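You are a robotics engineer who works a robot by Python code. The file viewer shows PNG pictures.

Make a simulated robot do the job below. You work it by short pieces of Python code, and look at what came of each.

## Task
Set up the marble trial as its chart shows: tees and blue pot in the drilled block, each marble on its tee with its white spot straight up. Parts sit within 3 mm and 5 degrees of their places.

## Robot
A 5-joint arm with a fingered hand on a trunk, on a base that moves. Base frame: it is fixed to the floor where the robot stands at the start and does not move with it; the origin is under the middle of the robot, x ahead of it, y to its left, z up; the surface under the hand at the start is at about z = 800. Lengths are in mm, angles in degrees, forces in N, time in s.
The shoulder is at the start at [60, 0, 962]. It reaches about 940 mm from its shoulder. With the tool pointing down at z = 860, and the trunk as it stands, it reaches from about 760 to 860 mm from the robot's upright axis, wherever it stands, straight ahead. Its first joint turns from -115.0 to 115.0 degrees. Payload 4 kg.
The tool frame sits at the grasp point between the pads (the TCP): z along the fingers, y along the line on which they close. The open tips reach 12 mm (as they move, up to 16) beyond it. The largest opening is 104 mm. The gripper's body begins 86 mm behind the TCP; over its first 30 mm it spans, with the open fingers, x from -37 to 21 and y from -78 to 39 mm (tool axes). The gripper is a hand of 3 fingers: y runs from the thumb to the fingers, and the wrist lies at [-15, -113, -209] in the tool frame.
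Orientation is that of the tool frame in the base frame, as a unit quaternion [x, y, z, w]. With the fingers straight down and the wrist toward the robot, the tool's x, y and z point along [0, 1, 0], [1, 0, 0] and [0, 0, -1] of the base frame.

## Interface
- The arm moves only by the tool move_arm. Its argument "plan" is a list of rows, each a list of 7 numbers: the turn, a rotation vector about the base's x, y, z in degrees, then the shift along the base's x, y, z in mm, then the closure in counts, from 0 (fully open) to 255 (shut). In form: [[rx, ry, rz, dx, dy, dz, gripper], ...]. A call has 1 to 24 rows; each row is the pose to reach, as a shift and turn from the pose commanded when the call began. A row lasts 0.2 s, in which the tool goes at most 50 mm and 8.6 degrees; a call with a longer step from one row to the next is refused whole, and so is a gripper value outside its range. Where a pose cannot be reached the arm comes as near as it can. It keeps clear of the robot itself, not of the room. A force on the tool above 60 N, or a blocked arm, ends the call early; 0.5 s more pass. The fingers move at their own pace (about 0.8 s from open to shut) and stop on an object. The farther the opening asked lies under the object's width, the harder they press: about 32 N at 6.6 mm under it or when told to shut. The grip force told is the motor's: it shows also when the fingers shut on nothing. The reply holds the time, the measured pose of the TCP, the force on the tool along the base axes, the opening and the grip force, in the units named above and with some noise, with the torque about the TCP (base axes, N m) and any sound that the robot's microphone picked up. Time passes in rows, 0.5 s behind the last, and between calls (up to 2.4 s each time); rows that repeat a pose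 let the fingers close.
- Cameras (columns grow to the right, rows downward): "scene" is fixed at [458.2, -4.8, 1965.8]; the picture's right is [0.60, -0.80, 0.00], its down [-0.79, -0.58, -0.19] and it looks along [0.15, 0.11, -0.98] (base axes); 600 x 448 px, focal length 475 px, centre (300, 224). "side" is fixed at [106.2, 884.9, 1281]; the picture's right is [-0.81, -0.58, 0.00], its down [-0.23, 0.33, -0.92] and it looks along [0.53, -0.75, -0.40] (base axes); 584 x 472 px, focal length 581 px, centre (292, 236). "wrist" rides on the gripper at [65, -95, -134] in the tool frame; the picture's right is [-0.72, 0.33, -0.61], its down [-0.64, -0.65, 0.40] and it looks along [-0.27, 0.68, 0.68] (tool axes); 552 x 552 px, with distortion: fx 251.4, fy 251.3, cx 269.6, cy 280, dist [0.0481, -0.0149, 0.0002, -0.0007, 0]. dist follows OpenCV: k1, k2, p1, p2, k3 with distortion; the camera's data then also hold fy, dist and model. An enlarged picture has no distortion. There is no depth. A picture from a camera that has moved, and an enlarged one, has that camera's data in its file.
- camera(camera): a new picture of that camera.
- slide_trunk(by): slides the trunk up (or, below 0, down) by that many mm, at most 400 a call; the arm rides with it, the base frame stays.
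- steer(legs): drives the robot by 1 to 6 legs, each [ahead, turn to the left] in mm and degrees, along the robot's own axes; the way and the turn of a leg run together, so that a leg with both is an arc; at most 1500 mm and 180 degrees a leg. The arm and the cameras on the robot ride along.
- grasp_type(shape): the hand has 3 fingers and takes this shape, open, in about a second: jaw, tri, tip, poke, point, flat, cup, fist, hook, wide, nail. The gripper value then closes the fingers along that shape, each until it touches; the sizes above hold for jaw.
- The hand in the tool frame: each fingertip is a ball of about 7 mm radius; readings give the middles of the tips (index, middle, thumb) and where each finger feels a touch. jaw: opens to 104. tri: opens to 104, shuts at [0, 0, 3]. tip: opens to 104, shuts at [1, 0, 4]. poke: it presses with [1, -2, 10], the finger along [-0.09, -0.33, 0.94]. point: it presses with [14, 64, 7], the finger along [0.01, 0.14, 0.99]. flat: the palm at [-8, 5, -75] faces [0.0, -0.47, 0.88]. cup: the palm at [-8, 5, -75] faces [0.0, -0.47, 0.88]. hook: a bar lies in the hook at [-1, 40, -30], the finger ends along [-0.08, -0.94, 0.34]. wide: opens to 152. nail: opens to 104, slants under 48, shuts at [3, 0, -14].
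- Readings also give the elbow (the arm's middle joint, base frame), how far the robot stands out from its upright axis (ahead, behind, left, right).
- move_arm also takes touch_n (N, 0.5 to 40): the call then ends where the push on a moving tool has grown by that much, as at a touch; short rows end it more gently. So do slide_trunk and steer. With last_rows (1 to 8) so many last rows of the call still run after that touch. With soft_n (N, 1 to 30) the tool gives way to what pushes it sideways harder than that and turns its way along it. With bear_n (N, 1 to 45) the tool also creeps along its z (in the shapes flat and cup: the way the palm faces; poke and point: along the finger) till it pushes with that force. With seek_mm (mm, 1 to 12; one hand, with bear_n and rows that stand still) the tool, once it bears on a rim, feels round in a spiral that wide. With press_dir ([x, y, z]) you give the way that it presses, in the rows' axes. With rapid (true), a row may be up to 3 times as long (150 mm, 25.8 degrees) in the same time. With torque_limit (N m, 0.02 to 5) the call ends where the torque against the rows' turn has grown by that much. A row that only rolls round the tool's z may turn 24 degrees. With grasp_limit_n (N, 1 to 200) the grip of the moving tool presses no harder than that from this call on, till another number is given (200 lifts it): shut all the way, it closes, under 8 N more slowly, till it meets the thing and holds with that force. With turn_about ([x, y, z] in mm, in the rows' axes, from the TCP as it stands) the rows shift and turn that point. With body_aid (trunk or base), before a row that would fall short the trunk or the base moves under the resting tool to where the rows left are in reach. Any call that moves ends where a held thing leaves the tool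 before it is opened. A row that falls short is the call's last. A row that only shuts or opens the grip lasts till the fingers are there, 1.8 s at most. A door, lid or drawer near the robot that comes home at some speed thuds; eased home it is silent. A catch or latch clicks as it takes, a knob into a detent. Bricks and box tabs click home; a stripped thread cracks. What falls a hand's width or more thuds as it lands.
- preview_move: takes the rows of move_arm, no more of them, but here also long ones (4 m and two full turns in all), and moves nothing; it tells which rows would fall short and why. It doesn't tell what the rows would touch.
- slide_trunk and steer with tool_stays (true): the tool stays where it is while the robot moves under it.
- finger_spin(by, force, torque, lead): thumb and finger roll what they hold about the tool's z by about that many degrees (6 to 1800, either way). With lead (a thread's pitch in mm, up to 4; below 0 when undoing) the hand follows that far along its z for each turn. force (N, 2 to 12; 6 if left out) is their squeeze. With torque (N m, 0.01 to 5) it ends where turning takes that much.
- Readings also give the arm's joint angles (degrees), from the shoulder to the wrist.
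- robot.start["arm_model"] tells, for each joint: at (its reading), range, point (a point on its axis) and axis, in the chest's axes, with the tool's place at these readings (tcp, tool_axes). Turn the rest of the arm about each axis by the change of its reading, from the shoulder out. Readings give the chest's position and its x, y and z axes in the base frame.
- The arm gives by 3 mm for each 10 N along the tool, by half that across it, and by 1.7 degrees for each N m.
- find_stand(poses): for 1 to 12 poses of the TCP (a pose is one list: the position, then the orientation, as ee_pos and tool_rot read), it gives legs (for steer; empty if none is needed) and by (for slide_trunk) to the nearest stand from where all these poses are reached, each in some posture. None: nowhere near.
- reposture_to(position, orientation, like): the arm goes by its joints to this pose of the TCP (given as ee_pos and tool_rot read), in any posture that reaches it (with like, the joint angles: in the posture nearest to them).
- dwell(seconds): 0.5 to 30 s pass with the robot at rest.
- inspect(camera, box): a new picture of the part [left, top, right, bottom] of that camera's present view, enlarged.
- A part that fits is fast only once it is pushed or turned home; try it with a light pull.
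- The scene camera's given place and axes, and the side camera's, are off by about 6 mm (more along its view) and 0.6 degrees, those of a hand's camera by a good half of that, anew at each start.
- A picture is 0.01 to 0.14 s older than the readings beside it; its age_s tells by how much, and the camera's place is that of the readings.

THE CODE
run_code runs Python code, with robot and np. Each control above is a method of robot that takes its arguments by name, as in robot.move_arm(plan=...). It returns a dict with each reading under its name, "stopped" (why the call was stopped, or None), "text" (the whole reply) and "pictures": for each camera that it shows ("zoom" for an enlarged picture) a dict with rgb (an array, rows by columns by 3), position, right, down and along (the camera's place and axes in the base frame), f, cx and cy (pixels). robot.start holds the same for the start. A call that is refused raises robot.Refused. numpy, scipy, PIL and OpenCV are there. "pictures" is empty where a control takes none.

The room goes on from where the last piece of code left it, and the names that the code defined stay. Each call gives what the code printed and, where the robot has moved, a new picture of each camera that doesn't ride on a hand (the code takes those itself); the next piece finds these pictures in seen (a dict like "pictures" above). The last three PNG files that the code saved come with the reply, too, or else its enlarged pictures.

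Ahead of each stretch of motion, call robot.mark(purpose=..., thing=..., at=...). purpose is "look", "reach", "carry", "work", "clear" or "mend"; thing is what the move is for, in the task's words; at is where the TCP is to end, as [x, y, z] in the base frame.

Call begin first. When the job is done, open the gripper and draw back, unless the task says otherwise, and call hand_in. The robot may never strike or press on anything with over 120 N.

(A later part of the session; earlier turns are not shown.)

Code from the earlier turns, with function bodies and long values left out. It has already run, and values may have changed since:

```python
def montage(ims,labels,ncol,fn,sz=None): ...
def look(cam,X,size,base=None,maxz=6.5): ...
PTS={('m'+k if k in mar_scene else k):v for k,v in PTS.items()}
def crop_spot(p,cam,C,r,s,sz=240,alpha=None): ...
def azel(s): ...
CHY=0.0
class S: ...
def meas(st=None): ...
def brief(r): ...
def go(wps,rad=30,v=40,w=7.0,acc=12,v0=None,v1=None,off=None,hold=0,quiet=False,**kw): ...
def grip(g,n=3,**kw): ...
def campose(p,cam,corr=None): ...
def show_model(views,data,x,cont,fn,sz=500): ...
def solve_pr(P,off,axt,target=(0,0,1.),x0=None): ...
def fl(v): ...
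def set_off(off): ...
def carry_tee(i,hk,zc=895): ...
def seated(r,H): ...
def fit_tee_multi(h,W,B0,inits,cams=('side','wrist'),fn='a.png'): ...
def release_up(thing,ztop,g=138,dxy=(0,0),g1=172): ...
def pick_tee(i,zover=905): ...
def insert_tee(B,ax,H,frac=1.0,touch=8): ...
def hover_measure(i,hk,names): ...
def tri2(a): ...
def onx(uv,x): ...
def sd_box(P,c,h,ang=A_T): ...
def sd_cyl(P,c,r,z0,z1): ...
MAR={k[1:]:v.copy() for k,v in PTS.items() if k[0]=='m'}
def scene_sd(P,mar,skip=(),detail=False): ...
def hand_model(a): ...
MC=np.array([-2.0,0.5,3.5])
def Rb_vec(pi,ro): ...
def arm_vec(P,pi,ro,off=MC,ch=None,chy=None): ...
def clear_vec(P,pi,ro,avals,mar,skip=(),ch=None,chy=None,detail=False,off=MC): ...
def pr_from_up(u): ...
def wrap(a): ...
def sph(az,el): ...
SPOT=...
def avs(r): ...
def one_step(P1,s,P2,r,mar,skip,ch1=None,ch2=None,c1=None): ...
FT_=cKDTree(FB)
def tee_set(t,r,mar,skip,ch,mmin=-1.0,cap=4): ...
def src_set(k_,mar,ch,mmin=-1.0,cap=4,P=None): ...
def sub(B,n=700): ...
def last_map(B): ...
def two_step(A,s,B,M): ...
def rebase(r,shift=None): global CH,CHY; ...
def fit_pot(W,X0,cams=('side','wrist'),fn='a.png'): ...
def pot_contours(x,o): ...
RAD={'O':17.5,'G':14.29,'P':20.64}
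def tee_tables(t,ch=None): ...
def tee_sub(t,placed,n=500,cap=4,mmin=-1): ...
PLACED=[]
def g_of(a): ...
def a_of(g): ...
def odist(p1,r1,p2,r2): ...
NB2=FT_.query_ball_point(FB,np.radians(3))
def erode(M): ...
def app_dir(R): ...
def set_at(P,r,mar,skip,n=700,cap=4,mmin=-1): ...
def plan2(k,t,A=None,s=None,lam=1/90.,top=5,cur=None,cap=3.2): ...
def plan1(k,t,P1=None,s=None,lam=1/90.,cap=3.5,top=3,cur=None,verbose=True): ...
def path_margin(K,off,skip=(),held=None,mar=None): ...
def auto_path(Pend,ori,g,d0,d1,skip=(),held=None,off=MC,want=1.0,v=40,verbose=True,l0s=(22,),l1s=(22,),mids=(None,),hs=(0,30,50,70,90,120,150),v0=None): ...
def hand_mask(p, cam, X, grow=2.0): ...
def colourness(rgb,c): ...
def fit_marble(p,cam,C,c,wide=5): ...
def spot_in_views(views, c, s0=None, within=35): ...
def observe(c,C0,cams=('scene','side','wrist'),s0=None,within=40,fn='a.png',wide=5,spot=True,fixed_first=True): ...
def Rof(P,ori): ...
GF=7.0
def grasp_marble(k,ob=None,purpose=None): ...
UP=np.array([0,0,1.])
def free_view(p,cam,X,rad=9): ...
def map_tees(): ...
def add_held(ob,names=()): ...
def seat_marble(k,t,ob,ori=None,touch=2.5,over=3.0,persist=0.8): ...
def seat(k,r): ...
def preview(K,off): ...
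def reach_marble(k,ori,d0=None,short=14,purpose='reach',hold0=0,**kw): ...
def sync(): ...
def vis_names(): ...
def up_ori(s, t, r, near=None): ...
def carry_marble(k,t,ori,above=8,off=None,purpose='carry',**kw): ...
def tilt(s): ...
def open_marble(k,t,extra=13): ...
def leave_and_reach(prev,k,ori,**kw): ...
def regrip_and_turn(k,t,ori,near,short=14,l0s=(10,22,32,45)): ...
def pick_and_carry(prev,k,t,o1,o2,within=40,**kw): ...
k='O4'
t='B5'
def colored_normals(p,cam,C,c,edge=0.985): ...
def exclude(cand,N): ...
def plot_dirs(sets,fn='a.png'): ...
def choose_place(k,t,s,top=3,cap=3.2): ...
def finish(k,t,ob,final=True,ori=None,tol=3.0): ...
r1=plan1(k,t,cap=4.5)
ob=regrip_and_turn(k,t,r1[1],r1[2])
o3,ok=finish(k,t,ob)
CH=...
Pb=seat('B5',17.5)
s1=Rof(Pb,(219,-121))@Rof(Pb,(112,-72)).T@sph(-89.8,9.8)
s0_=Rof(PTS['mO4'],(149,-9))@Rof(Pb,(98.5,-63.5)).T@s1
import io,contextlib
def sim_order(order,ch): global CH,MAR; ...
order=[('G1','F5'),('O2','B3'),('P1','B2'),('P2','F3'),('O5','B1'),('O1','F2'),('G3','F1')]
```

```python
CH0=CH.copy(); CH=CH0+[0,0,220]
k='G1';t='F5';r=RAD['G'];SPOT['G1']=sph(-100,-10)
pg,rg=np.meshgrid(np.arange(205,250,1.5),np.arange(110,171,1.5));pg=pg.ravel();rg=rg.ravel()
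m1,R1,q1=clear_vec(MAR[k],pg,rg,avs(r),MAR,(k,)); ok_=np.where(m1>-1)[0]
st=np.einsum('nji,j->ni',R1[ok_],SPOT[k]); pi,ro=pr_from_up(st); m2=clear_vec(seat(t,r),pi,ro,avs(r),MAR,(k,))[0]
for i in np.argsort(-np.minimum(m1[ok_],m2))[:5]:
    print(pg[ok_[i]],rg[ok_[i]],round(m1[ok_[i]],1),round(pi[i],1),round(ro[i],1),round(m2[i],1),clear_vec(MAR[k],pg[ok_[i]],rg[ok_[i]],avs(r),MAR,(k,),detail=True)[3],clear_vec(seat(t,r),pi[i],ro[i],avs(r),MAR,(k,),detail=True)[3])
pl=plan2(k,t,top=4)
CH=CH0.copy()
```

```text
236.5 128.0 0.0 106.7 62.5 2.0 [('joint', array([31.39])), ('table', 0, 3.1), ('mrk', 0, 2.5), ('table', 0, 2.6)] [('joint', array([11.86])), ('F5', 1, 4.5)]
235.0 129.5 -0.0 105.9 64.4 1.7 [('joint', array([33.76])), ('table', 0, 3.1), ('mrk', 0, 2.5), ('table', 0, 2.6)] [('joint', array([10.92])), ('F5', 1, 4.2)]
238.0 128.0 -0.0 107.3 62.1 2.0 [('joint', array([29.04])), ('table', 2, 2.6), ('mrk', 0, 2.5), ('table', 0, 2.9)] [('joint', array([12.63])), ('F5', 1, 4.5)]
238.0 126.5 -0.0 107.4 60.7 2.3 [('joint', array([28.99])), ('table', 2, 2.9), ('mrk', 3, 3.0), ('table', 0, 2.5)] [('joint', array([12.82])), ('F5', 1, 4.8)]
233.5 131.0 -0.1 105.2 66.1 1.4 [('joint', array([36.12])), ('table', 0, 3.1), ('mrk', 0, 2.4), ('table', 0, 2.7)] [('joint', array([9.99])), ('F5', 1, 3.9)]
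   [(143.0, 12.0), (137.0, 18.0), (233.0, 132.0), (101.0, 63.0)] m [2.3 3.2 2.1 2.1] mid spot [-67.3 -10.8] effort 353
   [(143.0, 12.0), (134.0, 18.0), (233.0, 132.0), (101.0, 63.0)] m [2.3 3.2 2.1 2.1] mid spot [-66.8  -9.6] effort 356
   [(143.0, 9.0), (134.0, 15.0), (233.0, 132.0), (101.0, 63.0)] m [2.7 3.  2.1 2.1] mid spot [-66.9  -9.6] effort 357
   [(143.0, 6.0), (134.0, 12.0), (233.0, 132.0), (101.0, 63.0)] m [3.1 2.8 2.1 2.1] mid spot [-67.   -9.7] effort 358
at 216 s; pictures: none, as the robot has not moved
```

```python
set_off(MC); P0=S.p+S.R@MC
Kt=np.array([[*(P0+UP*z),S.pitch,S.roll,S.g] for z in np.arange(5,120,5)]); m,D=path_margin(Kt,MC,skip=('O4',)); print(m[:40:3].round(1))
assert m[:24].min()>0
robot.mark(purpose='clear',thing='orange marble',at=fl(S.p+UP*220))
r=robot.slide_trunk(by=220); brief(r); rebase(r); print(CH,CHY)
plan=[(143.,10.),(135.,16.),(233.,132.),(101.,63.)]
ob=pick_and_carry('O4',k,t,plan[0],plan[1],d0=-UP,l0s=(2,),l1s=(60,90),hs=(0,))
```

```text
[2.2 4.  3.6 3.7 4.3 4.7 5.  4.8 4.6 4.3 4.1 3.9 3.7 3.5]
stopped None | time_s 219.4 | ee_pos [676.9, -29.0, 1119.7] | wrist_force [0.3, 0.3, -0.7] | opening 46.6 | grasp_force 0.1 | fingertips [[6.0, 30.6, 3.9], [-11.0, 30.8, 4.2], [-0.1, -32.1, 2.7]] | joint angles [0.0, 42.0, 0.0, 141.1, 0.0, -88.8, -72.1]
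[ 112.1    0.9 1290.9] -0.028647887369217372
   path (0, 2, 60, None) rows 21 min margin -0.4 at [ 566. -115. 1002.  119.  -30.  156.] ends 6.7 8.7
   PREVIEW would fall short: row 7, 8, 9, 10, 11, 12, 13, 14 (row 7: joint 3 at its end (1 is at the shoulder); short by 19.0 mm and 6.0 degrees; another posture of the arm reaches the last pose; with body_aid the robot looks for a place from which the rows are in reach)
Traceback (most recent call last):
  File "code83", line 8, in <module>
    ob=pick_and_carry('O4',k,t,plan[0],plan[1],d0=-UP,l0s=(2,),l1s=(60,90),hs=(0,))
  File "code67", line 4, in pick_and_carry
    ob=leave_and_reach(prev,k,o1,**kw); dw=ob['F']['wrist']['C']-MAR[k]
  File "code62", line 4, in leave_and_reach
    r=reach_marble(k,ori,**a); WCOR[0]=np.zeros(6)
  File "code57", line 13, in reach_marble
    assert preview(K,MC)
           ~~~~~~~^^^^^^
AssertionError
at 219 s; pictures: scene, side
```

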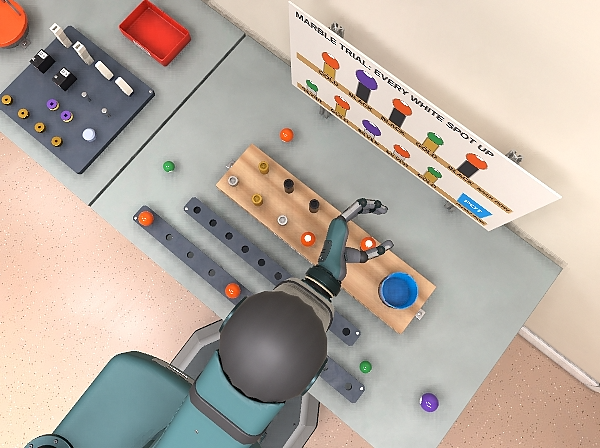

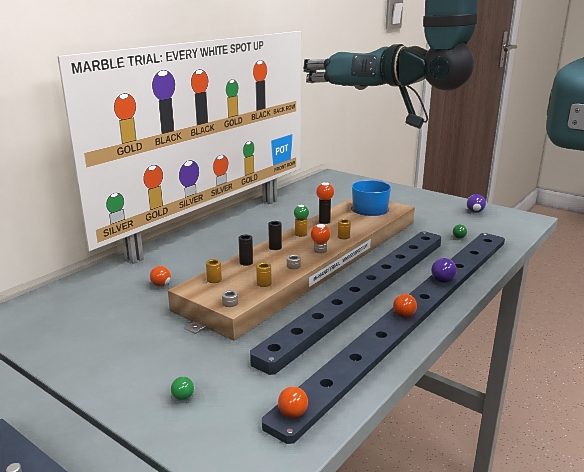

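```python
_pm=path_margin
def path_margin(K,off,skip=(),held=None,mar=None):
    m,D=_pm(K,off,skip,held,mar); jm=arm_vec(D[:,:3],D[:,3],D[:,4],off)[3]; return np.minimum(m,(jm-1)*2),D
ob=pick_and_carry('O4',k,t,plan[0],plan[1],d0=-UP,l0s=(50,80,110),l1s=(60,90),hs=(0,))
```

```text
path (0, 80, 60, None) rows 22 min margin 2.3 at [ 537. -137.  944.  125.  -20.  156.] ends 6.7 8.7
stopped None | time_s 224.2 | ee_pos [459.2, -194.4, 832.5] | wrist_force [-0.2, -0.6, -0.4] | opening 41.6 | grasp_force 0.0 | fingertips [[5.3, 26.8, 3.0], [-11.1, 27.9, 4.2], [0.3, -29.1, 2.9]] | joint angles [37.5, 68.4, 0.0, 133.8, 0.0, -59.2, 9.8]
    ["joints allow a turn about the tool's z of: [0.0, 0.0]"]
   err [ 0.97 -1.06  0.6 ] [-0.07  0.1   0.25] rows 22 chest [112.1, 0.7, 1290.9]
   seen {'scene': (45, 18.6), 'side': (59, 23.3), 'wrist': (65, 23.6)} centre [ 457.94 -194.81  813.93] d [ 0.09 -0.59 -0.29] no spot
   wrist delta [-0.95  0.17 -0.29]
   residual [-0.03 -0.03  0.58] in tool [ 0.02 -0.01 -0.58] force [0.5, 0.8, -1.0]
stopped None | time_s 226.5 | ee_pos [457.6, -192.6, 818.2] | wrist_force [-0.1, -0.4, 0.3] | opening 23.3 | grasp_force 4.7 | fingertips [[5.7, 18.0, 5.0], [-10.4, 17.6, 4.3], [0.3, -19.9, 2.3]] | joint angles [37.4, 71.1, 0.0, 132.1, 0.0, -60.3, 9.8]
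    ['mean force: [0.12, -0.06, 0.33]', 'touch: [[4.0, 13.2, 3.6], [-8.2, 13.1, 3.8], [-0.5, -14.5, 3.8]]', "joints allow a turn about the tool's z of: [0.0, 0.0]"]
   seen {'scene': (29, 6.3), 'side': (42, 16.0), 'wrist': (54, 26.1)} centre [ 455.51 -193.48  814.07] d [-2.35  0.75 -0.15] no spot
   path (0, 35, 22, None) rows 12 min margin 2.0 at [ 456. -193.  814.  143.   10.  255.] ends 2.0 9.0
stopped None | time_s 229.2 | ee_pos [609.4, 11.7, 893.9] | wrist_force [-0.8, 0.7, 0.4] | opening 23.6 | grasp_force 7.0 | fingertips [[5.6, 16.0, 4.7], [-10.4, 17.6, 4.3], [0.3, -19.9, 2.3]] | joint angles [1.6, 58.3, 0.0, 130.4, 0.0, -53.8, 15.9]
    ['touch: [[3.8, 12.9, 3.8], [-8.7, 12.5, 4.9], [-0.9, -14.3, 3.2]]', "joints allow a turn about the tool's z of: [0.0, 0.0]"]
   err [-0.41 -0.56  0.66] [-0.08 -0.12  0.15] rows 12 chest [112.3, 0.9, 1290.9]
   expected spot [-67.2 -10. ]
   seen {'scene': (19, 1.9), 'side': (37, 11.0), 'wrist': (45, 18.9)} centre [609.06  10.38 891.44] d [-0.46 -0.33  0.56] no spot
   hover offset [-0.86 -0.9   9.23]
at 229 s; pictures: scene, side, b.png, a.png
```

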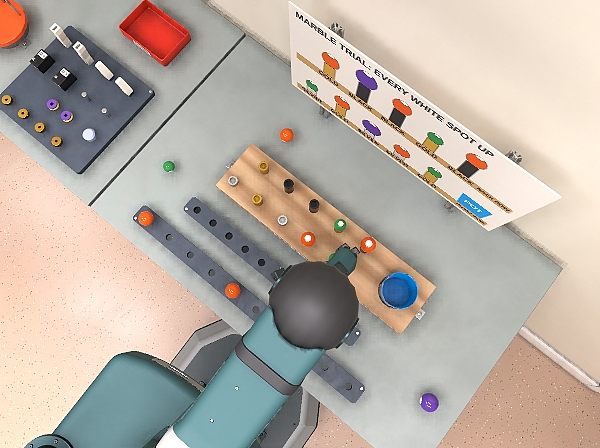

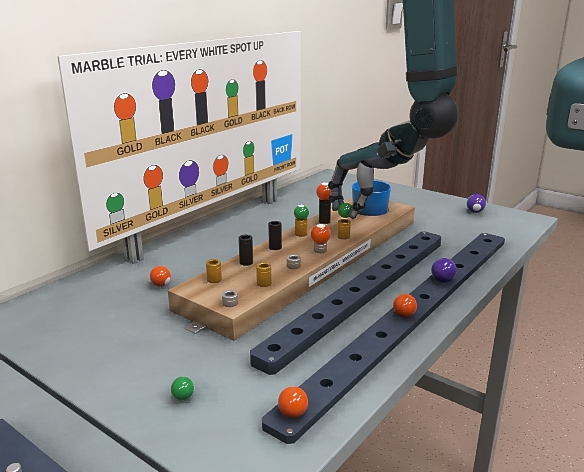

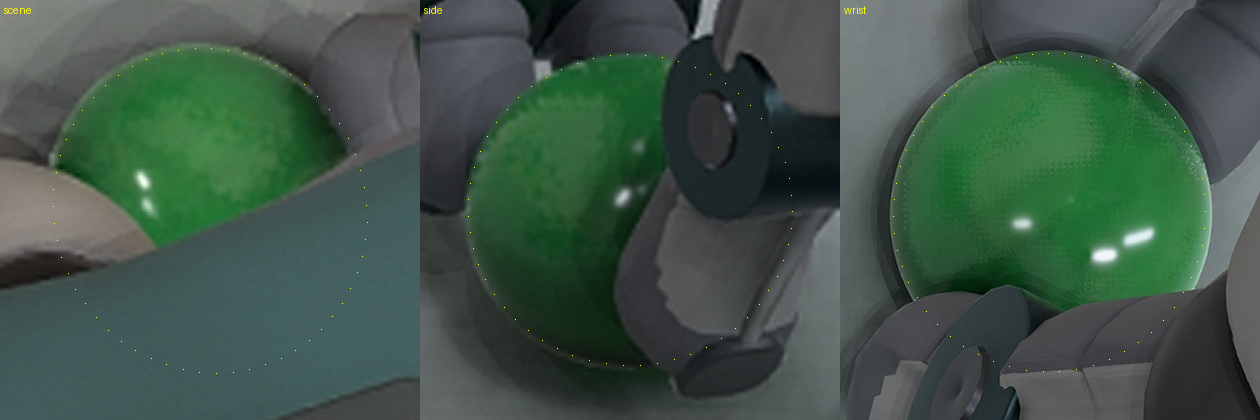

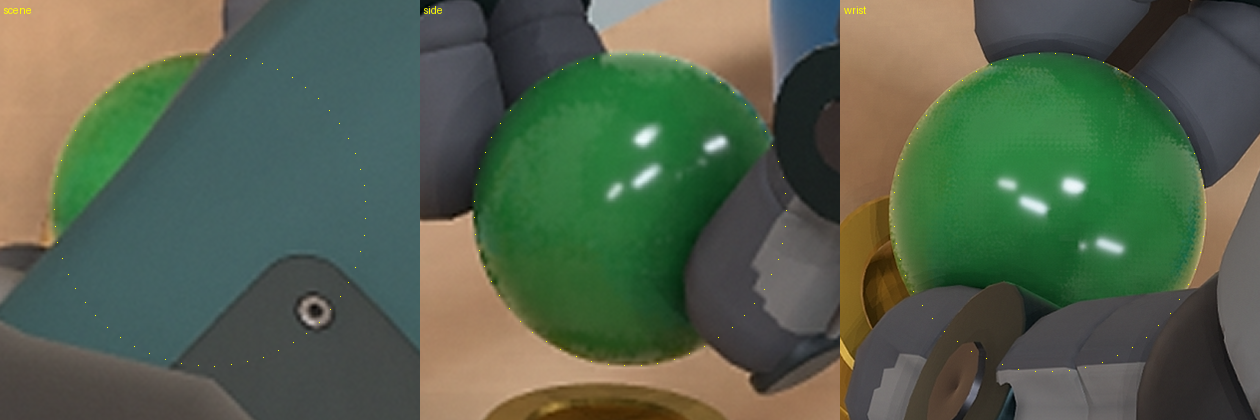

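```python
ob['s']=S.sexp
o3,ok=finish(k,t,ob,final=False)
assert ok
print(azel(SPOT[k])); r1=plan1(k,t)
reach_marble(k,r1[1],d0=app_dir(S.R),short=14,l0s=(22,32,45,60),l1s=(4,10,22,35),mids=(None,12,-12),hs=(0,20,40,60),v0=2)
ob=observe('G',MAR[k],s0=SPOT[k],within=25,wide=4); print(ob['F']['wrist']['C']-MAR[k])
```

```text
stopped stopped in row 5: the force on the tool changed by as much as was asked; the commanded pose now lies on the row's line, as far along as the tool got | time_s 230.8 | ee_pos [611.1, 12.9, 886.2] | wrist_force [1.3, 0.8, 0.2] | opening 23.7 | grasp_force 7.0 | fingertips [[5.6, 16.0, 4.7], [-10.6, 16.7, 4.0], [0.3, -19.9, 2.3]] | joint angles [1.5, 60.0, 0.0, 129.2, 0.0, -54.3, 16.0]
    ['touch: [[4.8, 13.3, 3.4], [-9.3, 12.8, 3.0], [-0.5, -14.8, 3.1]]', "joints allow a turn about the tool's z of: [0.0, 0.0]", "stopped in row 5: the force on the tool changed by as much as was asked; the commanded pose now lies on the row's line, as far along as the tool got"]
   err [0. 0. 0.] [0. 0. 0.] rows 5 chest [112.1, 0.9, 1290.9]
   centre by reading - seat [0.84 0.3  1.53]
   seen {'scene': (20, 2.0), 'side': (30, 9.5), 'wrist': (48, 18.5)} centre [608.99  13.32 883.14] d [-1.77  1.74 -0.6 ] no spot
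   seated offset [-0.93  2.04  0.92] tilt None
   NOT RELEASED
Traceback (most recent call last):
  File "code85", line 4, in <module>
    assert ok
           ^^
AssertionError
at 231 s; pictures: scene, side, b.png
```

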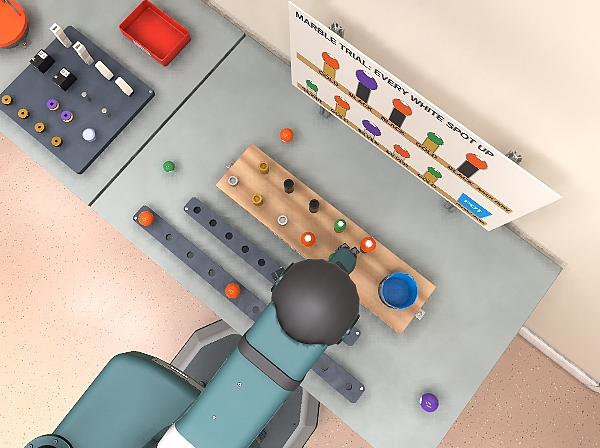

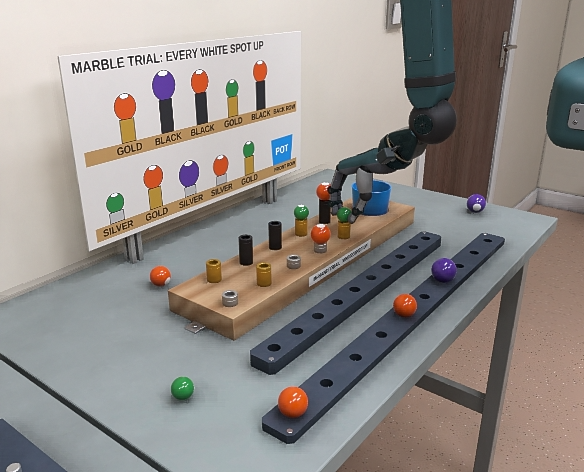

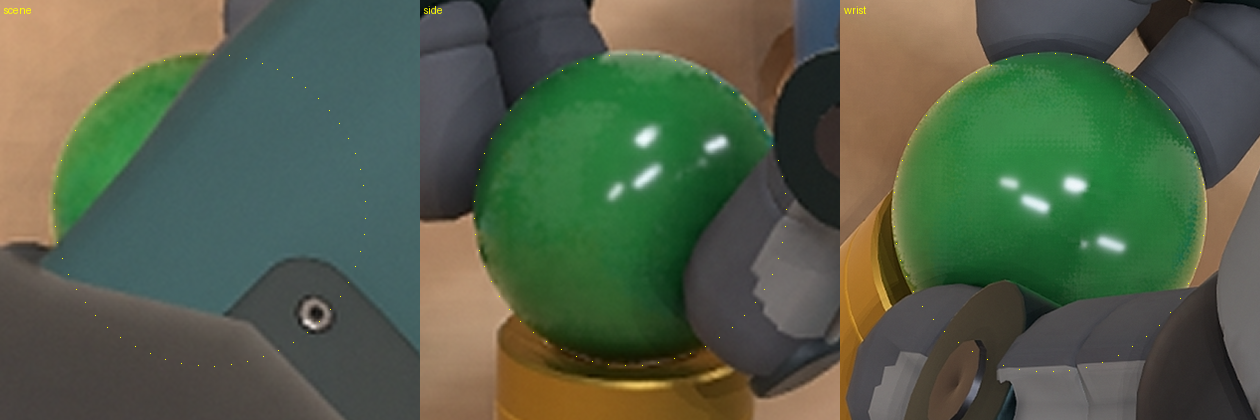

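```python
def joint_centre(allv,C0,r):
    H=np.eye(3)/3.0**2;b=H@C0
    for p,cam,f in allv:
        if f['n']<12: continue
        o,_=campose(p,cam);d=(f['C']-o)/np.linalg.norm(f['C']-o);E=f['pts'][f['inl']]-f['C'];E/=np.linalg.norm(E,axis=1)[:,None]
        e1=np.cross(d,[.3,.5,.81]);e1/=np.linalg.norm(e1);Bm=np.array([e1,np.cross(d,e1)]);E2=E@Bm.T
        mu=E2.mean(0);I2=E2.T@E2/0.45**2; cov=np.linalg.inv(I2+1e-3*np.eye(2))+np.eye(2)*(1.1 if cam=='wrist' else 0.08)**2+np.outer(mu,mu)*0.15**2
        M=Bm.T@np.linalg.inv(cov)@Bm;H=H+M;b=b+M@f['C']
    return np.linalg.solve(H,b),np.sqrt(np.diag(np.linalg.inv(H)))
def observe(c,C0,cams=('scene','side','wrist'),s0=None,within=40,fn='a.png',wide=5,spot=True):
    r=RAD[c];views=[];F={};allv=[];C0=np.array(C0,float)
    W=robot.camera(camera='wrist')['pictures']['wrist'] if 'wrist' in cams else None
    for cam in cams:
        p=look(cam,C0,2*r+22,base=W if cam=='wrist' else None,maxz=9); f=fit_marble(p,cam,C0,c,wide); F[cam]=f; allv.append((p,cam,f))
        if f['n']>=22 and f['cover']>3.5: views.append((p,cam,f['C']))
    X,sd=joint_centre(allv,C0,r); s=None;ns=0
    if spot and views: s,ns,al,cnt=spot_in_views(views,c,s0,within)
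    if s is not None and ns<12: s=None
    print('   seen',{cam:(f['n'],round(float(f['cover']),1)) for cam,f in F.items()},'centre',X,'sd',sd,'d',X-C0, *(('spot',azel(s),'n',cnt,'alpha',round(float(al),1)) if s is not None else ('no spot',)))
    if fn: montage([crop_spot(p,cam,f['C'],r,s,420) for p,cam,f in allv],list(cams),len(allv),fn)
    return dict(X=X,sd=sd,s=s,ns=ns,F=F,views=views,W=W)
sx=meas()[1]@S.Rpick.T@SPOT[k]
o2=observe('G',seat(t,RAD['G']),spot=False,wide=3.5); print(o2['X']-seat(t,RAD['G']))
```

```text
seen {'scene': (16, 1.1), 'side': (32, 11.3), 'wrist': (42, 16.7)} centre [610.3   10.83 882.24] sd [0.18 0.19 0.2 ] d [ 0.38 -0.44  0.02] no spot
[ 0.38 -0.44  0.02]
at 231 s; pictures: a.png
```

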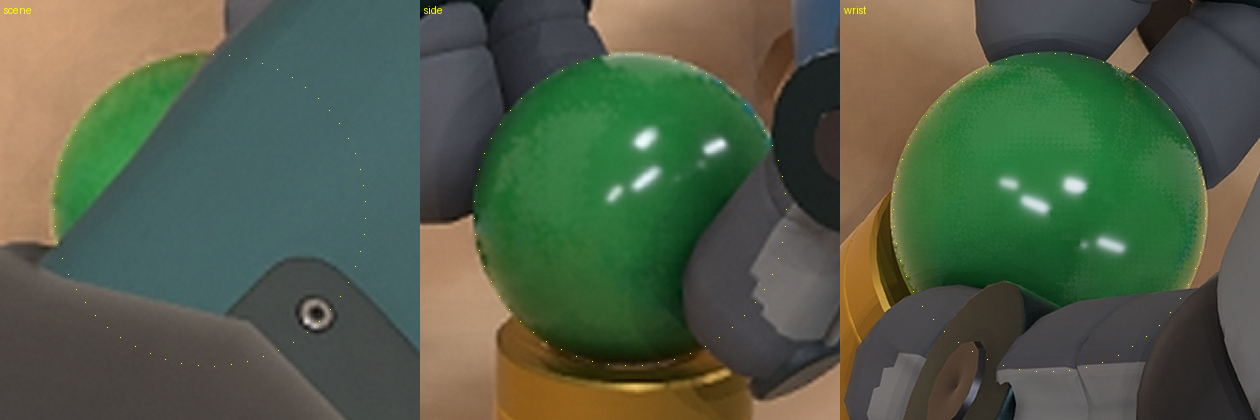

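```python
open_marble(k,t); SPOT[k]=sx
print(azel(SPOT[k])); r1=plan1(k,t)
reach_marble(k,r1[1],d0=app_dir(S.R),short=14,l0s=(22,32,45,60),l1s=(4,10,22,35),mids=(None,12,-12),hs=(0,20,40,60),v0=2)
ob=observe('G',MAR[k],s0=SPOT[k],within=25,wide=4); print(ob['F']['wrist']['C']-MAR[k])
```

```text
opening 40.8 force [0.0, 0.4, 0.2]
[-67.2 -10. ]
   one step ((230.0, 132.0), (101.2, 65.4), 1.6, 2.2, 295)
   one step ((233.0, 132.0), (102.4, 64.9), 2.1, 2.1, 299)
   one step ((233.0, 129.0), (102.5, 62.0), 1.3, 2.2, 296)
   path (0, 22, 4, None) rows 24 min margin 2.3 at [611.   8. 901. 192.  85. 156.] ends 3.4 7.6
stopped None | time_s 236.9 | ee_pos [615.2, 4.3, 896.9] | wrist_force [0.7, -0.1, -0.4] | opening 41.8 | grasp_force 0.0 | fingertips [[6.4, 28.0, 4.3], [-10.9, 27.8, 3.7], [-0.6, -28.5, 2.7]] | joint angles [1.4, 79.6, 0.0, 59.2, 0.0, 91.4, 131.9]
    ["joints allow a turn about the tool's z of: [0.0, 0.0]"]
   err [ 0.09 -1.07 -0.4 ] [0.11 0.13 0.26] rows 24 chest [112.3, 0.9, 1290.9]
   seen {'scene': (0, 0.0), 'side': (59, 18.4), 'wrist': (35, 10.6)} centre [609.07  13.04 882.91] sd [0.55 0.94 0.44] d [-0.86  1.76  0.69] spot [-70.4   6.2] n [0, 33] alpha 24.4
[0.03 1.86 1.17]
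at 237 s; pictures: scene, side, a.png
```

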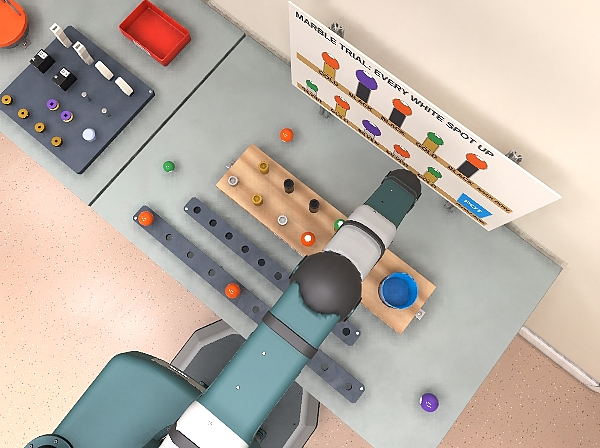

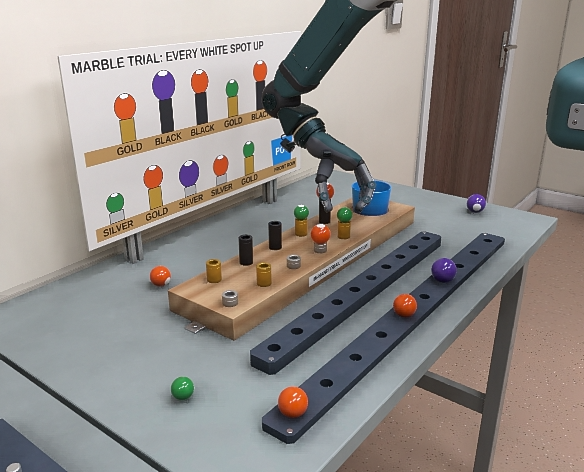

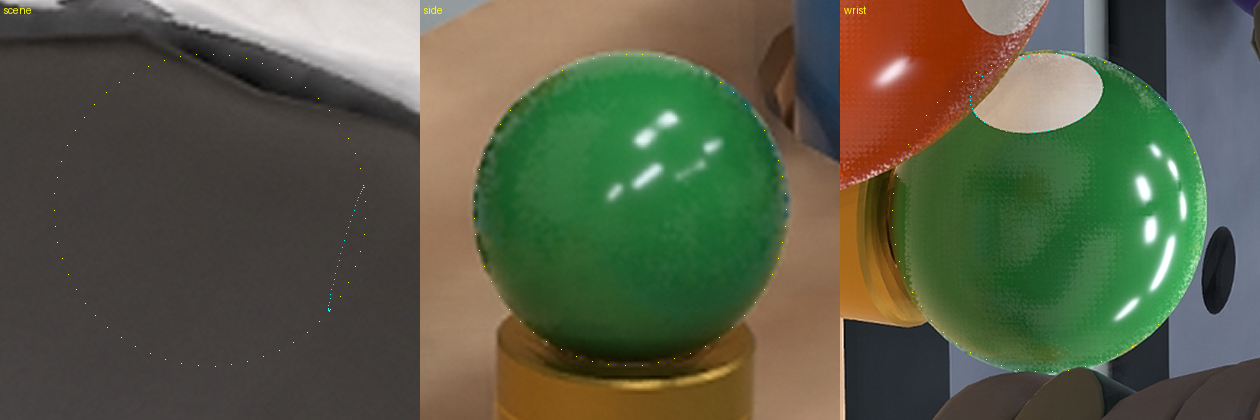

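```python
def grip_and_turn(k,t,ob,near,ori=None):
    c=k[0];r=RAD[c]
    if ori is not None:
        go([(*(MAR[k]+app_dir(Rof(MAR[k],ori))*10),*ori)],v=12,w=4,acc=8,quiet=True); ob=observe(c,MAR[k],s0=SPOT[k],within=25,wide=4,fn=None)
    r_=grasp_marble(k,ob); assert r_['grasp_force']>3.5 and abs(r_['opening']-(2*r-6))<4 and len(r_.get('touch',[]))==3
    ob=observe(c,MAR[k],s0=SPOT[k],within=25,fn='b.png',wide=4)
    if ob['ns']>20: print('   turned by',np.degrees(np.arccos(ob['s']@SPOT[k])).round(1)); SPOT[k]=ob['s']
    o=up_ori(SPOT[k],t,r,near=near); m=clear_vec(seat(t,r),*o,avs(r),MAR,(k,),detail=True); print('   final',np.round(o,1),m[0],m[3])
    assert m[0][0]>-0.5
    carry_marble(k,t,o,purpose='work',l0s=(12,18,26,38),l1s=(4,10,18),mids=(None,12,-12),hs=(0,20,40))
    ob=observe(c,S.Cexp,s0=S.sexp,within=25); print('   hover offset',ob['X']-seat(t,r),'tilt',tilt(ob['s'])); return ob
SPOT[k]=ob['s']; r1=plan1(k,t)
o=up_ori(SPOT[k],t,RAD['G'],near=(105,60)); print(o,clear_vec(seat(t,RAD['G']),*o,avs(RAD['G']),MAR,(k,),detail=True)[::3],clear_vec(MAR[k],S.pitch,S.roll,avs(RAD['G']),MAR,(k,),detail=True)[::3])
assert clear_vec(seat(t,RAD['G']),*o,avs(RAD['G']),MAR,(k,))[0][0]>1.2
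ob=grip_and_turn(k,t,ob,o)
```

```text
one step ((227.0, 138.0), (109.0, 57.4), 2.2, 2.6, 150)
   one step ((230.0, 138.0), (109.5, 56.4), 2.7, 2.5, 152)
   one step ((230.0, 141.0), (109.3, 59.2), 2.7, 2.4, 155)
(110.02870081543358, 50.710830497073836) (array([1.48]), [('joint', array([16.66])), ('F5', 2, 4.0)]) (array([1.61]), [('joint', array([22.77])), ('F5', 0, 4.1)])
   residual [-0.02  0.49 -1.01] in tool [ 0.24 -0.3   1.06] force [-0.9, -0.3, -0.2]
stopped None | time_s 239.1 | ee_pos [612.7, 10.8, 884.6] | wrist_force [-0.3, -0.1, -0.1] | opening 25.8 | grasp_force 4.9 | fingertips [[5.6, 18.8, 4.1], [-11.2, 14.6, 4.3], [-0.2, -24.1, 3.1]] | joint angles [0.6, 81.0, 0.0, 58.7, 0.0, 90.5, 132.0]
    ['mean force: [0.05, -0.1, 0.31]', 'touch: [-, [-8.3, 10.4, 4.0], [0.7, -16.8, 3.3]]', "joints allow a turn about the tool's z of: [0.0, 0.0]"]
   seen {'scene': (0, 0.0), 'side': (46, 18.1), 'wrist': (25, 3.3)} centre [610.8   15.54 883.54] sd [0.57 0.96 0.45] d [0.88 4.26 1.32] no spot
   final [109.6  50.3] [1.31] [('joint', array([16.08])), ('F5', 2, 3.8)]
   path (0, 12, 4, 12) rows 23 min margin 1.4 at [611.  13. 884. 230. 132. 255.] ends 1.4 7.1
stopped None | time_s 244.4 | ee_pos [608.6, 11.5, 892.2] | wrist_force [-0.4, 0.2, -0.8] | opening 21.5 | grasp_force 4.8 | fingertips [[7.6, 16.4, 4.6], [-10.9, 16.5, 3.3], [-0.4, -21.9, 2.7]] | joint angles [3.4, 79.4, 0.0, 126.6, 0.0, -96.1, 50.4]
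    ['touch: [[4.7, 12.1, 4.1], [-8.3, 9.8, 4.0], [0.0, -16.2, 3.0]]', "joints allow a turn about the tool's z of: [0.0, 0.0]"]
   err [ 0.06  0.48 -0.87] [ 0.09  0.32 -0.01] rows 23 chest [112.2, 0.8, 1290.9]
   expected spot [-15.   89.7]
   seen {'scene': (19, 3.5), 'side': (38, 11.4), 'wrist': (39, 13.9)} centre [609.1   12.27 889.47] sd [0.16 0.19 0.2 ] d [-0.86  0.51  0.13] spot [167.1  87.9] n [36, 47] alpha 24.4
   hover offset [-0.82  0.99  7.26] tilt 2.1
at 244 s; pictures: scene, side, b.png, a.png
```

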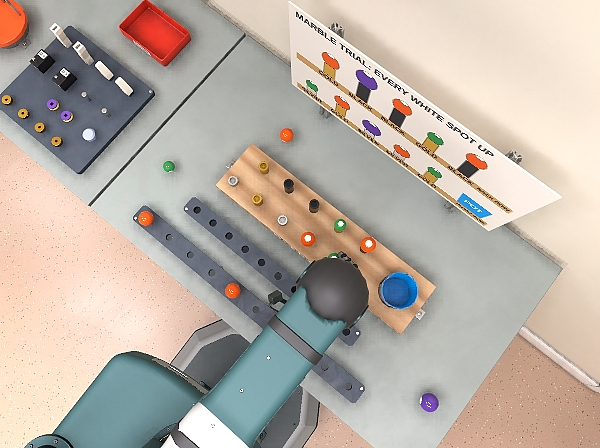

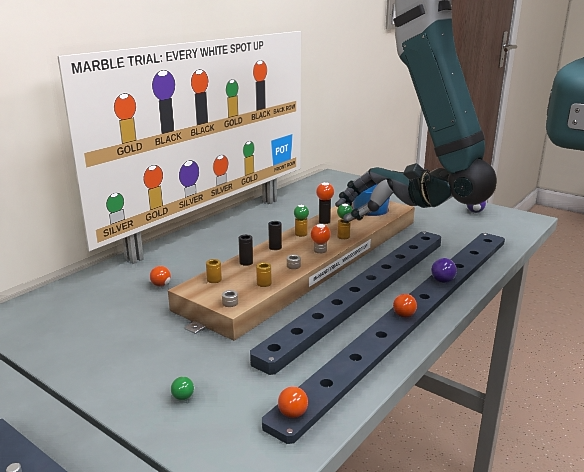

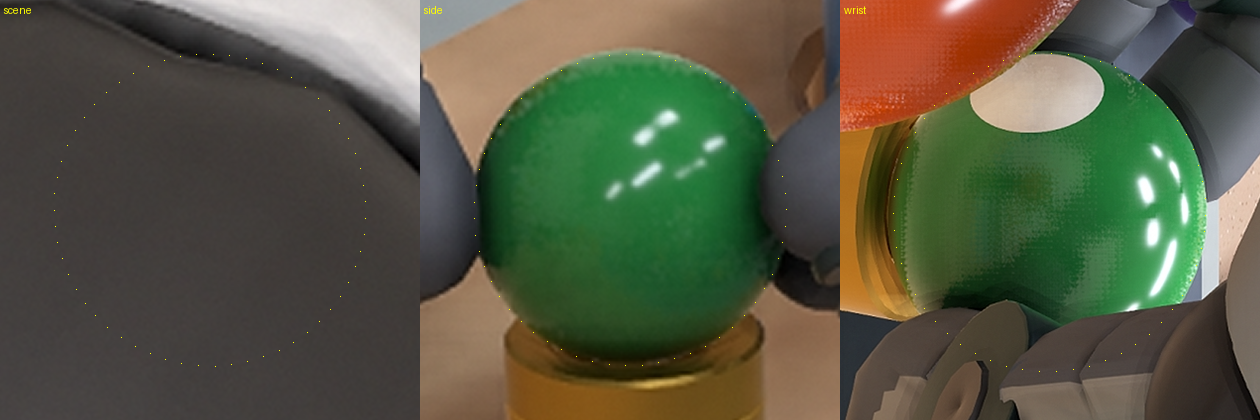

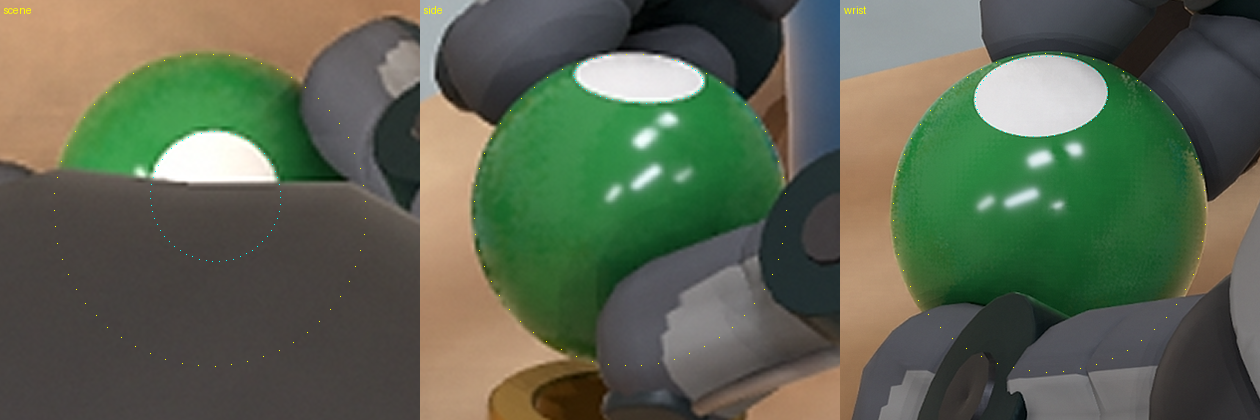

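```python
o3,ok=finish(k,t,ob)
if ok:
    PLACED.append(t)
    for k_,t_ in (('O2','B3'),('O1','B3'),('P1','B2'),('P2','F3'),('P2','B2')):
        print(k_,t_)
        if k_=='P2': plan1(k_,t_,top=1)
        plan2(k_,t_,top=2)
```

```text
trim to [111.6  50.7] margin [1.84]
stopped stopped in row 4: the force on the tool changed by as much as was asked; the commanded pose now lies on the row's line, as far along as the tool got | time_s 245.9 | ee_pos [610.5, 10.1, 884.8] | wrist_force [0.3, 0.0, 0.3] | opening 22.3 | grasp_force 6.4 | fingertips [[6.6, 16.3, 3.9], [-10.9, 16.5, 3.3], [1.2, -21.3, 3.1]] | joint angles [3.5, 79.3, 0.0, 126.1, 0.0, -93.6, 50.5]
    ['touch: [[3.7, 11.5, 3.7], [-8.2, 11.2, 2.8], [-0.9, -16.0, 3.2]]', "joints allow a turn about the tool's z of: [0.0, 0.0]", "stopped in row 4: the force on the tool changed by as much as was asked; the commanded pose now lies on the row's line, as far along as the tool got"]
   err [0. 0. 0.] [0. 0. 0.] rows 4 chest [112.1, 0.8, 1290.9]
   centre by reading - seat [ 0.99 -0.39 -0.15]
   seen {'scene': (21, 3.6), 'side': (39, 13.0), 'wrist': (38, 13.2)} centre [610.25  11.49 882.27] sd [0.15 0.18 0.19] d [-0.66  0.61  0.21] spot [-9.2 88.2] n [34, 49] alpha 24.4
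   seated offset [0.33 0.21 0.06] tilt 1.8
   opening 39.0 force [0.9, 0.1, 0.2]
   seen {'scene': (25, 5.1), 'side': (41, 11.0), 'wrist': (38, 13.6)} centre [610.24  11.31 882.23] sd [0.14 0.18 0.2 ] d [0.32 0.03 0.02] spot [-11.2  88.2] n [32, 36, 49] alpha 24.4
   released offset [0.32 0.03 0.02] tilt 1.8
O2 B3
   [(125.0, 42.0), (152.0, -3.0), (95.0, 57.0), (98.0, -84.0)] m [3.  3.2 3.2 3.2] mid spot [-100.4  -51.1] effort 268
   [(131.0, 33.0), (161.0, -9.0), (101.0, 63.0), (98.0, -84.0)] m [3.2 3.2 3.2 3.2] mid spot [-109.3  -53.4] effort 290
O1 B3
   [(128.0, 39.0), (161.0, 3.0), (107.0, 66.0), (98.0, -84.0)] m [2.9 3.2 3.2 3.2] mid spot [-119.1  -52.2] effort 277
   [(131.0, 36.0), (161.0, -9.0), (98.0, 60.0), (98.0, -84.0)] m [3.  3.2 3.2 3.2] mid spot [-105.8  -52.6] effort 287
P1 B2
   [(131.0, 45.0), (95.0, -81.0), (155.0, -45.0), (95.0, -81.0)] m [3.2 3.2 3.2 3.2] mid spot [-16.6  22.6] effort 242
   [(131.0, 45.0), (95.0, -75.0), (161.0, -42.0), (95.0, -81.0)] m [3.2 3.2 3.2 3.2] mid spot [-19.   18.6] effort 248
P2 F3
   one step ((116.0, -72.0), (217.3, -105.7), 1.9, 2.0, 229)
   [(104.0, 63.0), (152.0, 30.0), (119.0, 21.0), (170.0, 18.0)] m [3.2 3.2 3.2 3.2] mid spot [-161.5   39.1] effort 133
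   [(101.0, 66.0), (149.0, 27.0), (116.0, 27.0), (167.0, 18.0)] m [3.2 3.2 3.2 3.2] mid spot [-160.6   38.7] effort 138
P2 B2
   one step ((116.0, -72.0), (142.7, 74.3), 1.9, 2.0, 271)
   [(104.0, 66.0), (158.0, 33.0), (125.0, 30.0), (170.0, 24.0)] m [3.2 3.2 3.2 3.2] mid spot [-160.1   45.1] effort 132
   [(104.0, 66.0), (158.0, 33.0), (125.0, 24.0), (170.0, 18.0)] m [3.2 3.2 3.2 3.2] mid spot [-160.1   45.1] effort 133
at 247 s; pictures: scene, side, b.png, a.png
```

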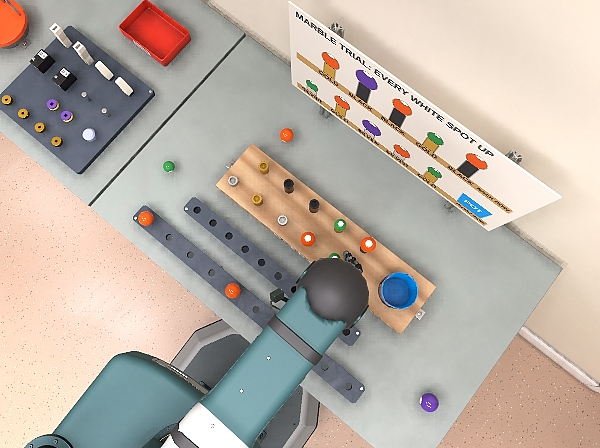

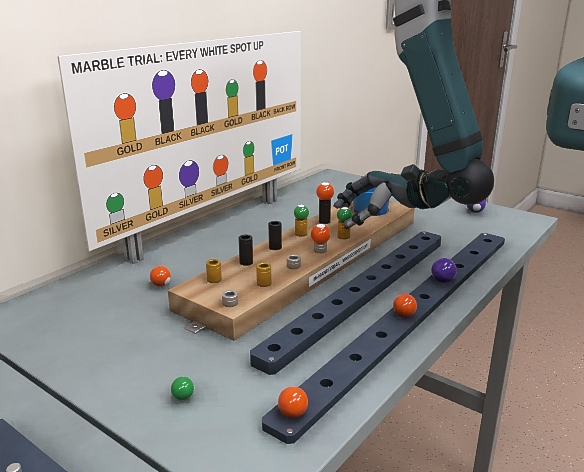

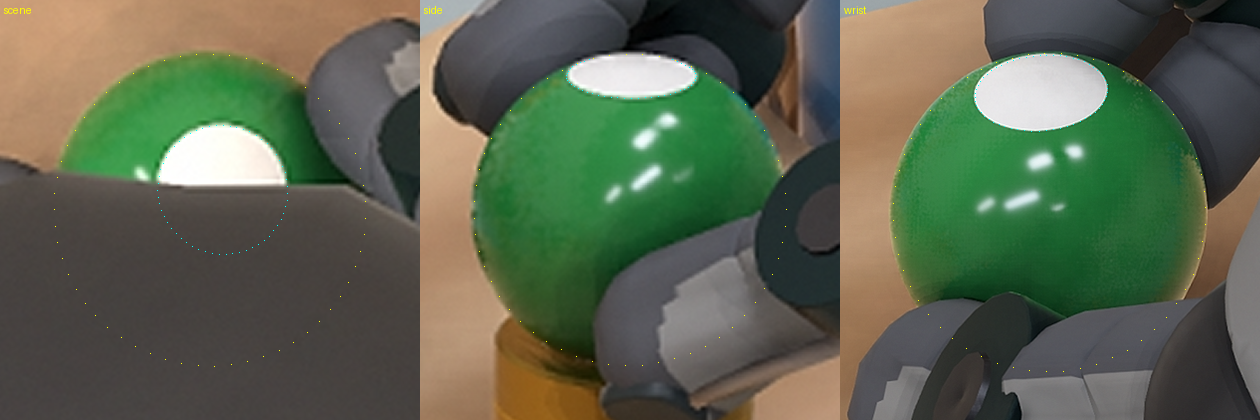

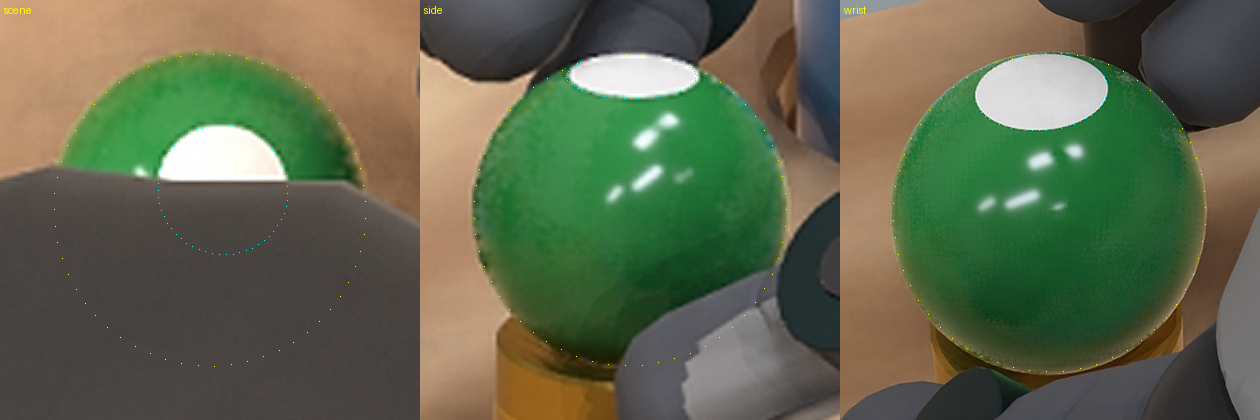

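```python
def plan_down(k,t,top=5,cone=11,cap=3.5,minel=5):
    r=RAD[k[0]];A=set_at(MAR[k],r,MAR,(k,),400,cap,0.5);B=set_at(seat(t,r),r,MAR,(k,),1000,cap,-1);M=last_map(B);M=np.array([M[n].max() for n in NB2])
    kb=B['m']>0.8;Bp={a:b[kb] for a,b in B.items()}
    ss=np.array([sph(0,-90)]+[sph(a,-90+cone) for a in range(0,360,60)]);res=[]
    for i in range(len(A['m'])):
        s2=np.einsum('bij,sj->bsi',Bp['R'],ss@A['R'][i]); mm=M[FT_.query(s2.reshape(-1,3))[1]].reshape(-1,7)
        sc=np.minimum(np.minimum(A['m'][i],Bp['m']),0.5*(mm.min(1)+mm.mean(1))+0.3); e=0.5*odist(S.pitch,S.roll,A['pi'][i],A['ro'][i])+odist(A['pi'][i],A['ro'][i],Bp['pi'],Bp['ro'])
        sc=np.where(s2[:,0,2]>np.sin(np.radians(minel)),sc-e/120,-99); j=sc.argmax()
        res.append((sc[j],(float(A['pi'][i]),float(A['ro'][i])),(float(Bp['pi'][j]),float(Bp['ro'][j])),A['m'][i].round(1),Bp['m'][j].round(1),mm[j].round(1),azel(s2[j,0]),round(e[j])))
    res.sort(key=lambda x:-x[0])
    for x in res[:top]: print('  ',*x[1:])
    return res
for k_,t_ in (('O2','B3'),('O1','B3'),('P1','B2')):
    print(k_,t_); plan_down(k_,t_,3)
```

```text
O2 B3
   (122.0, 45.0) (101.0, -60.0) 2.5 2.6 [3.3 2.1 1.6 3.3 3.5 3.5 3.3] [-39.2   6.6] 113
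   (122.0, 48.0) (107.0, -60.0) 2.2 3.5 [3.1 1.6 1.6 3.3 3.5 3.4 2.2] [-37.8   5.5] 114
   (125.0, 39.0) (98.0, -72.0) 2.4 3.5 [2.2 1.4 1.8 3.3 3.5 3.5 2.6] [-34.6  12.2] 123
O1 B3
   (125.0, 45.0) (101.0, -60.0) 2.3 2.6 [3.1 1.6 1.6 1.6 3.5 3.5 3.1] [-36.4   5.7] 115
   (122.0, 48.0) (107.0, -60.0) 2.3 3.5 [3.1 1.6 2.2 2.2 3.5 3.5 3.1] [-37.8   5.5] 114
   (125.0, 42.0) (98.0, -81.0) 2.4 3.5 [2.6 2.4 1.4 2.2 3.5 3.5 3.5] [-30.2  21.2] 134
P1 B2
   (131.0, 45.0) (95.0, -57.0) 3.5 3.5 [3.5 3.5 3.4 3.5 3.5 3.5 3.5] [-24.1   5.7] 118
   (131.0, 36.0) (92.0, -63.0) 3.5 3.5 [3.5 3.4 3.4 3.5 3.5 3.5 3.5] [-24.4   5.5] 118
   (131.0, 39.0) (95.0, -63.0) 3.5 3.5 [3.5 3.5 3.4 3.5 3.5 3.5 3.5] [-23.8   5.7] 119
at 247 s; pictures: none, as the robot has not moved
```

```python
def held_ok(r_,r): return r_['grasp_force']>3.5 and abs(r_['opening']-(2*r-6))<4.5 and sum(t_ is not None and len(t_)==3 for t_ in r_.get('touch',[]))>=2
_gm=grasp_marble
def grasp_marble(k,ob=None,purpose=None):
    r_=_gm(k,ob)
    if any(t_ is None or len(t_)!=3 for t_ in r_.get('touch',[None])): r_=grip(255,2,grasp_limit_n=GF); S.Rpick=meas()[1]
    assert held_ok(r_,RAD[k[0]]); return r_
k='O2';t='B3'
ob=pick_and_carry('G1',k,t,(124.,42.),(98.,-76.),within=35)
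if ob['s'] is not None: r1=plan1(k,t,P1=seat(t,17.5),s=ob['s']); pl=choose_place(k,t,ob['s'])
```

```text
path (0, 40, 22, None) rows 11 min margin 2.7 at [612.  10. 881. 112.  50. 156.] ends 2.7 7.5
stopped None | time_s 249.6 | ee_pos [408.5, 158.0, 843.9] | wrist_force [0.0, -0.7, 0.6] | opening 45.3 | grasp_force 0.0 | fingertips [[5.7, 29.8, 3.8], [-11.2, 30.0, 3.6], [0.2, -31.2, 2.1]] | joint angles [-26.8, 90.9, 0.0, 138.2, 0.0, -105.3, 42.1]
    ["joints allow a turn about the tool's z of: [0.0, 0.0]"]
   err [ 0.13  0.05 -0.49] [ 0.07 -0.19  0.24] rows 11 chest [112.2, 1.0, 1290.9]
   seen {'scene': (0, 0.0), 'side': (108, 50.1), 'wrist': (84, 33.2)} centre [411.53 163.11 827.88] sd [0.42 0.96 0.61] d [-0.47  1.09  0.6 ] spot [-144.9  -12.5] n [0, 21] alpha 24.5
   wrist delta [0.33 1.31 0.39]
   residual [-0.77 -0.02  0.35] in tool [ 0.18 -0.7  -0.43] force [0.2, 0.6, 0.5]
stopped None | time_s 252.2 | ee_pos [410.6, 163.0, 832.1] | wrist_force [0.7, -0.1, 0.3] | opening 28.3 | grasp_force 7.3 | fingertips [[6.0, 20.3, 2.8], [-11.3, 22.0, 4.7], [-0.3, -23.0, 2.9]] | joint angles [-27.4, 92.0, 0.0, 135.7, 0.0, -104.0, 42.1]
    ['mean force: [0.41, -0.03, 0.16]', 'touch: [[4.4, 16.2, 4.1], [-8.8, 16.9, 4.4], [-0.6, -17.8, 2.6]]', "joints allow a turn about the tool's z of: [0.0, 0.0]"]
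   seen {'scene': (0, 0.0), 'side': (79, 25.6), 'wrist': (58, 21.7)} centre [411.53 161.77 827.42] sd [0.43 0.97 0.61] d [-0.47 -0.26  0.14] no spot
   path (0, 35, 22, None) rows 21 min margin 3.3 at [412. 163. 829. 124.  42. 255.] ends 3.3 9.0
stopped None | time_s 256.6 | ee_pos [683.6, 126.3, 909.5] | wrist_force [0.2, -0.3, -0.3] | opening 29.2 | grasp_force 4.7 | fingertips [[6.0, 20.3, 2.8], [-11.3, 22.0, 4.7], [-0.3, -23.0, 2.9]] | joint angles [-17.3, 79.3, 0.0, 113.9, 0.0, -95.3, -76.0]
    ['touch: [[3.5, 15.8, 3.4], [-9.3, 16.6, 3.9], [-1.3, -17.8, 3.6]]', "joints allow a turn about the tool's z of: [0.0, 0.0]"]
   err [-0.42  0.21  0.43] [ 0.12 -0.16  0.31] rows 21 chest [112.3, 1.0, 1290.9]
   expected spot [-119.7   32.8]
   seen {'scene': (71, 25.2), 'side': (0, 0.0), 'wrist': (62, 28.1)} centre [686.16 124.44 912.84] sd [0.24 0.17 1.01] d [-0.29 -0.66  2.61] no spot
   hover offset [-0.71 -0.43 11.05]
at 257 s; pictures: scene, side, b.png, a.png
```

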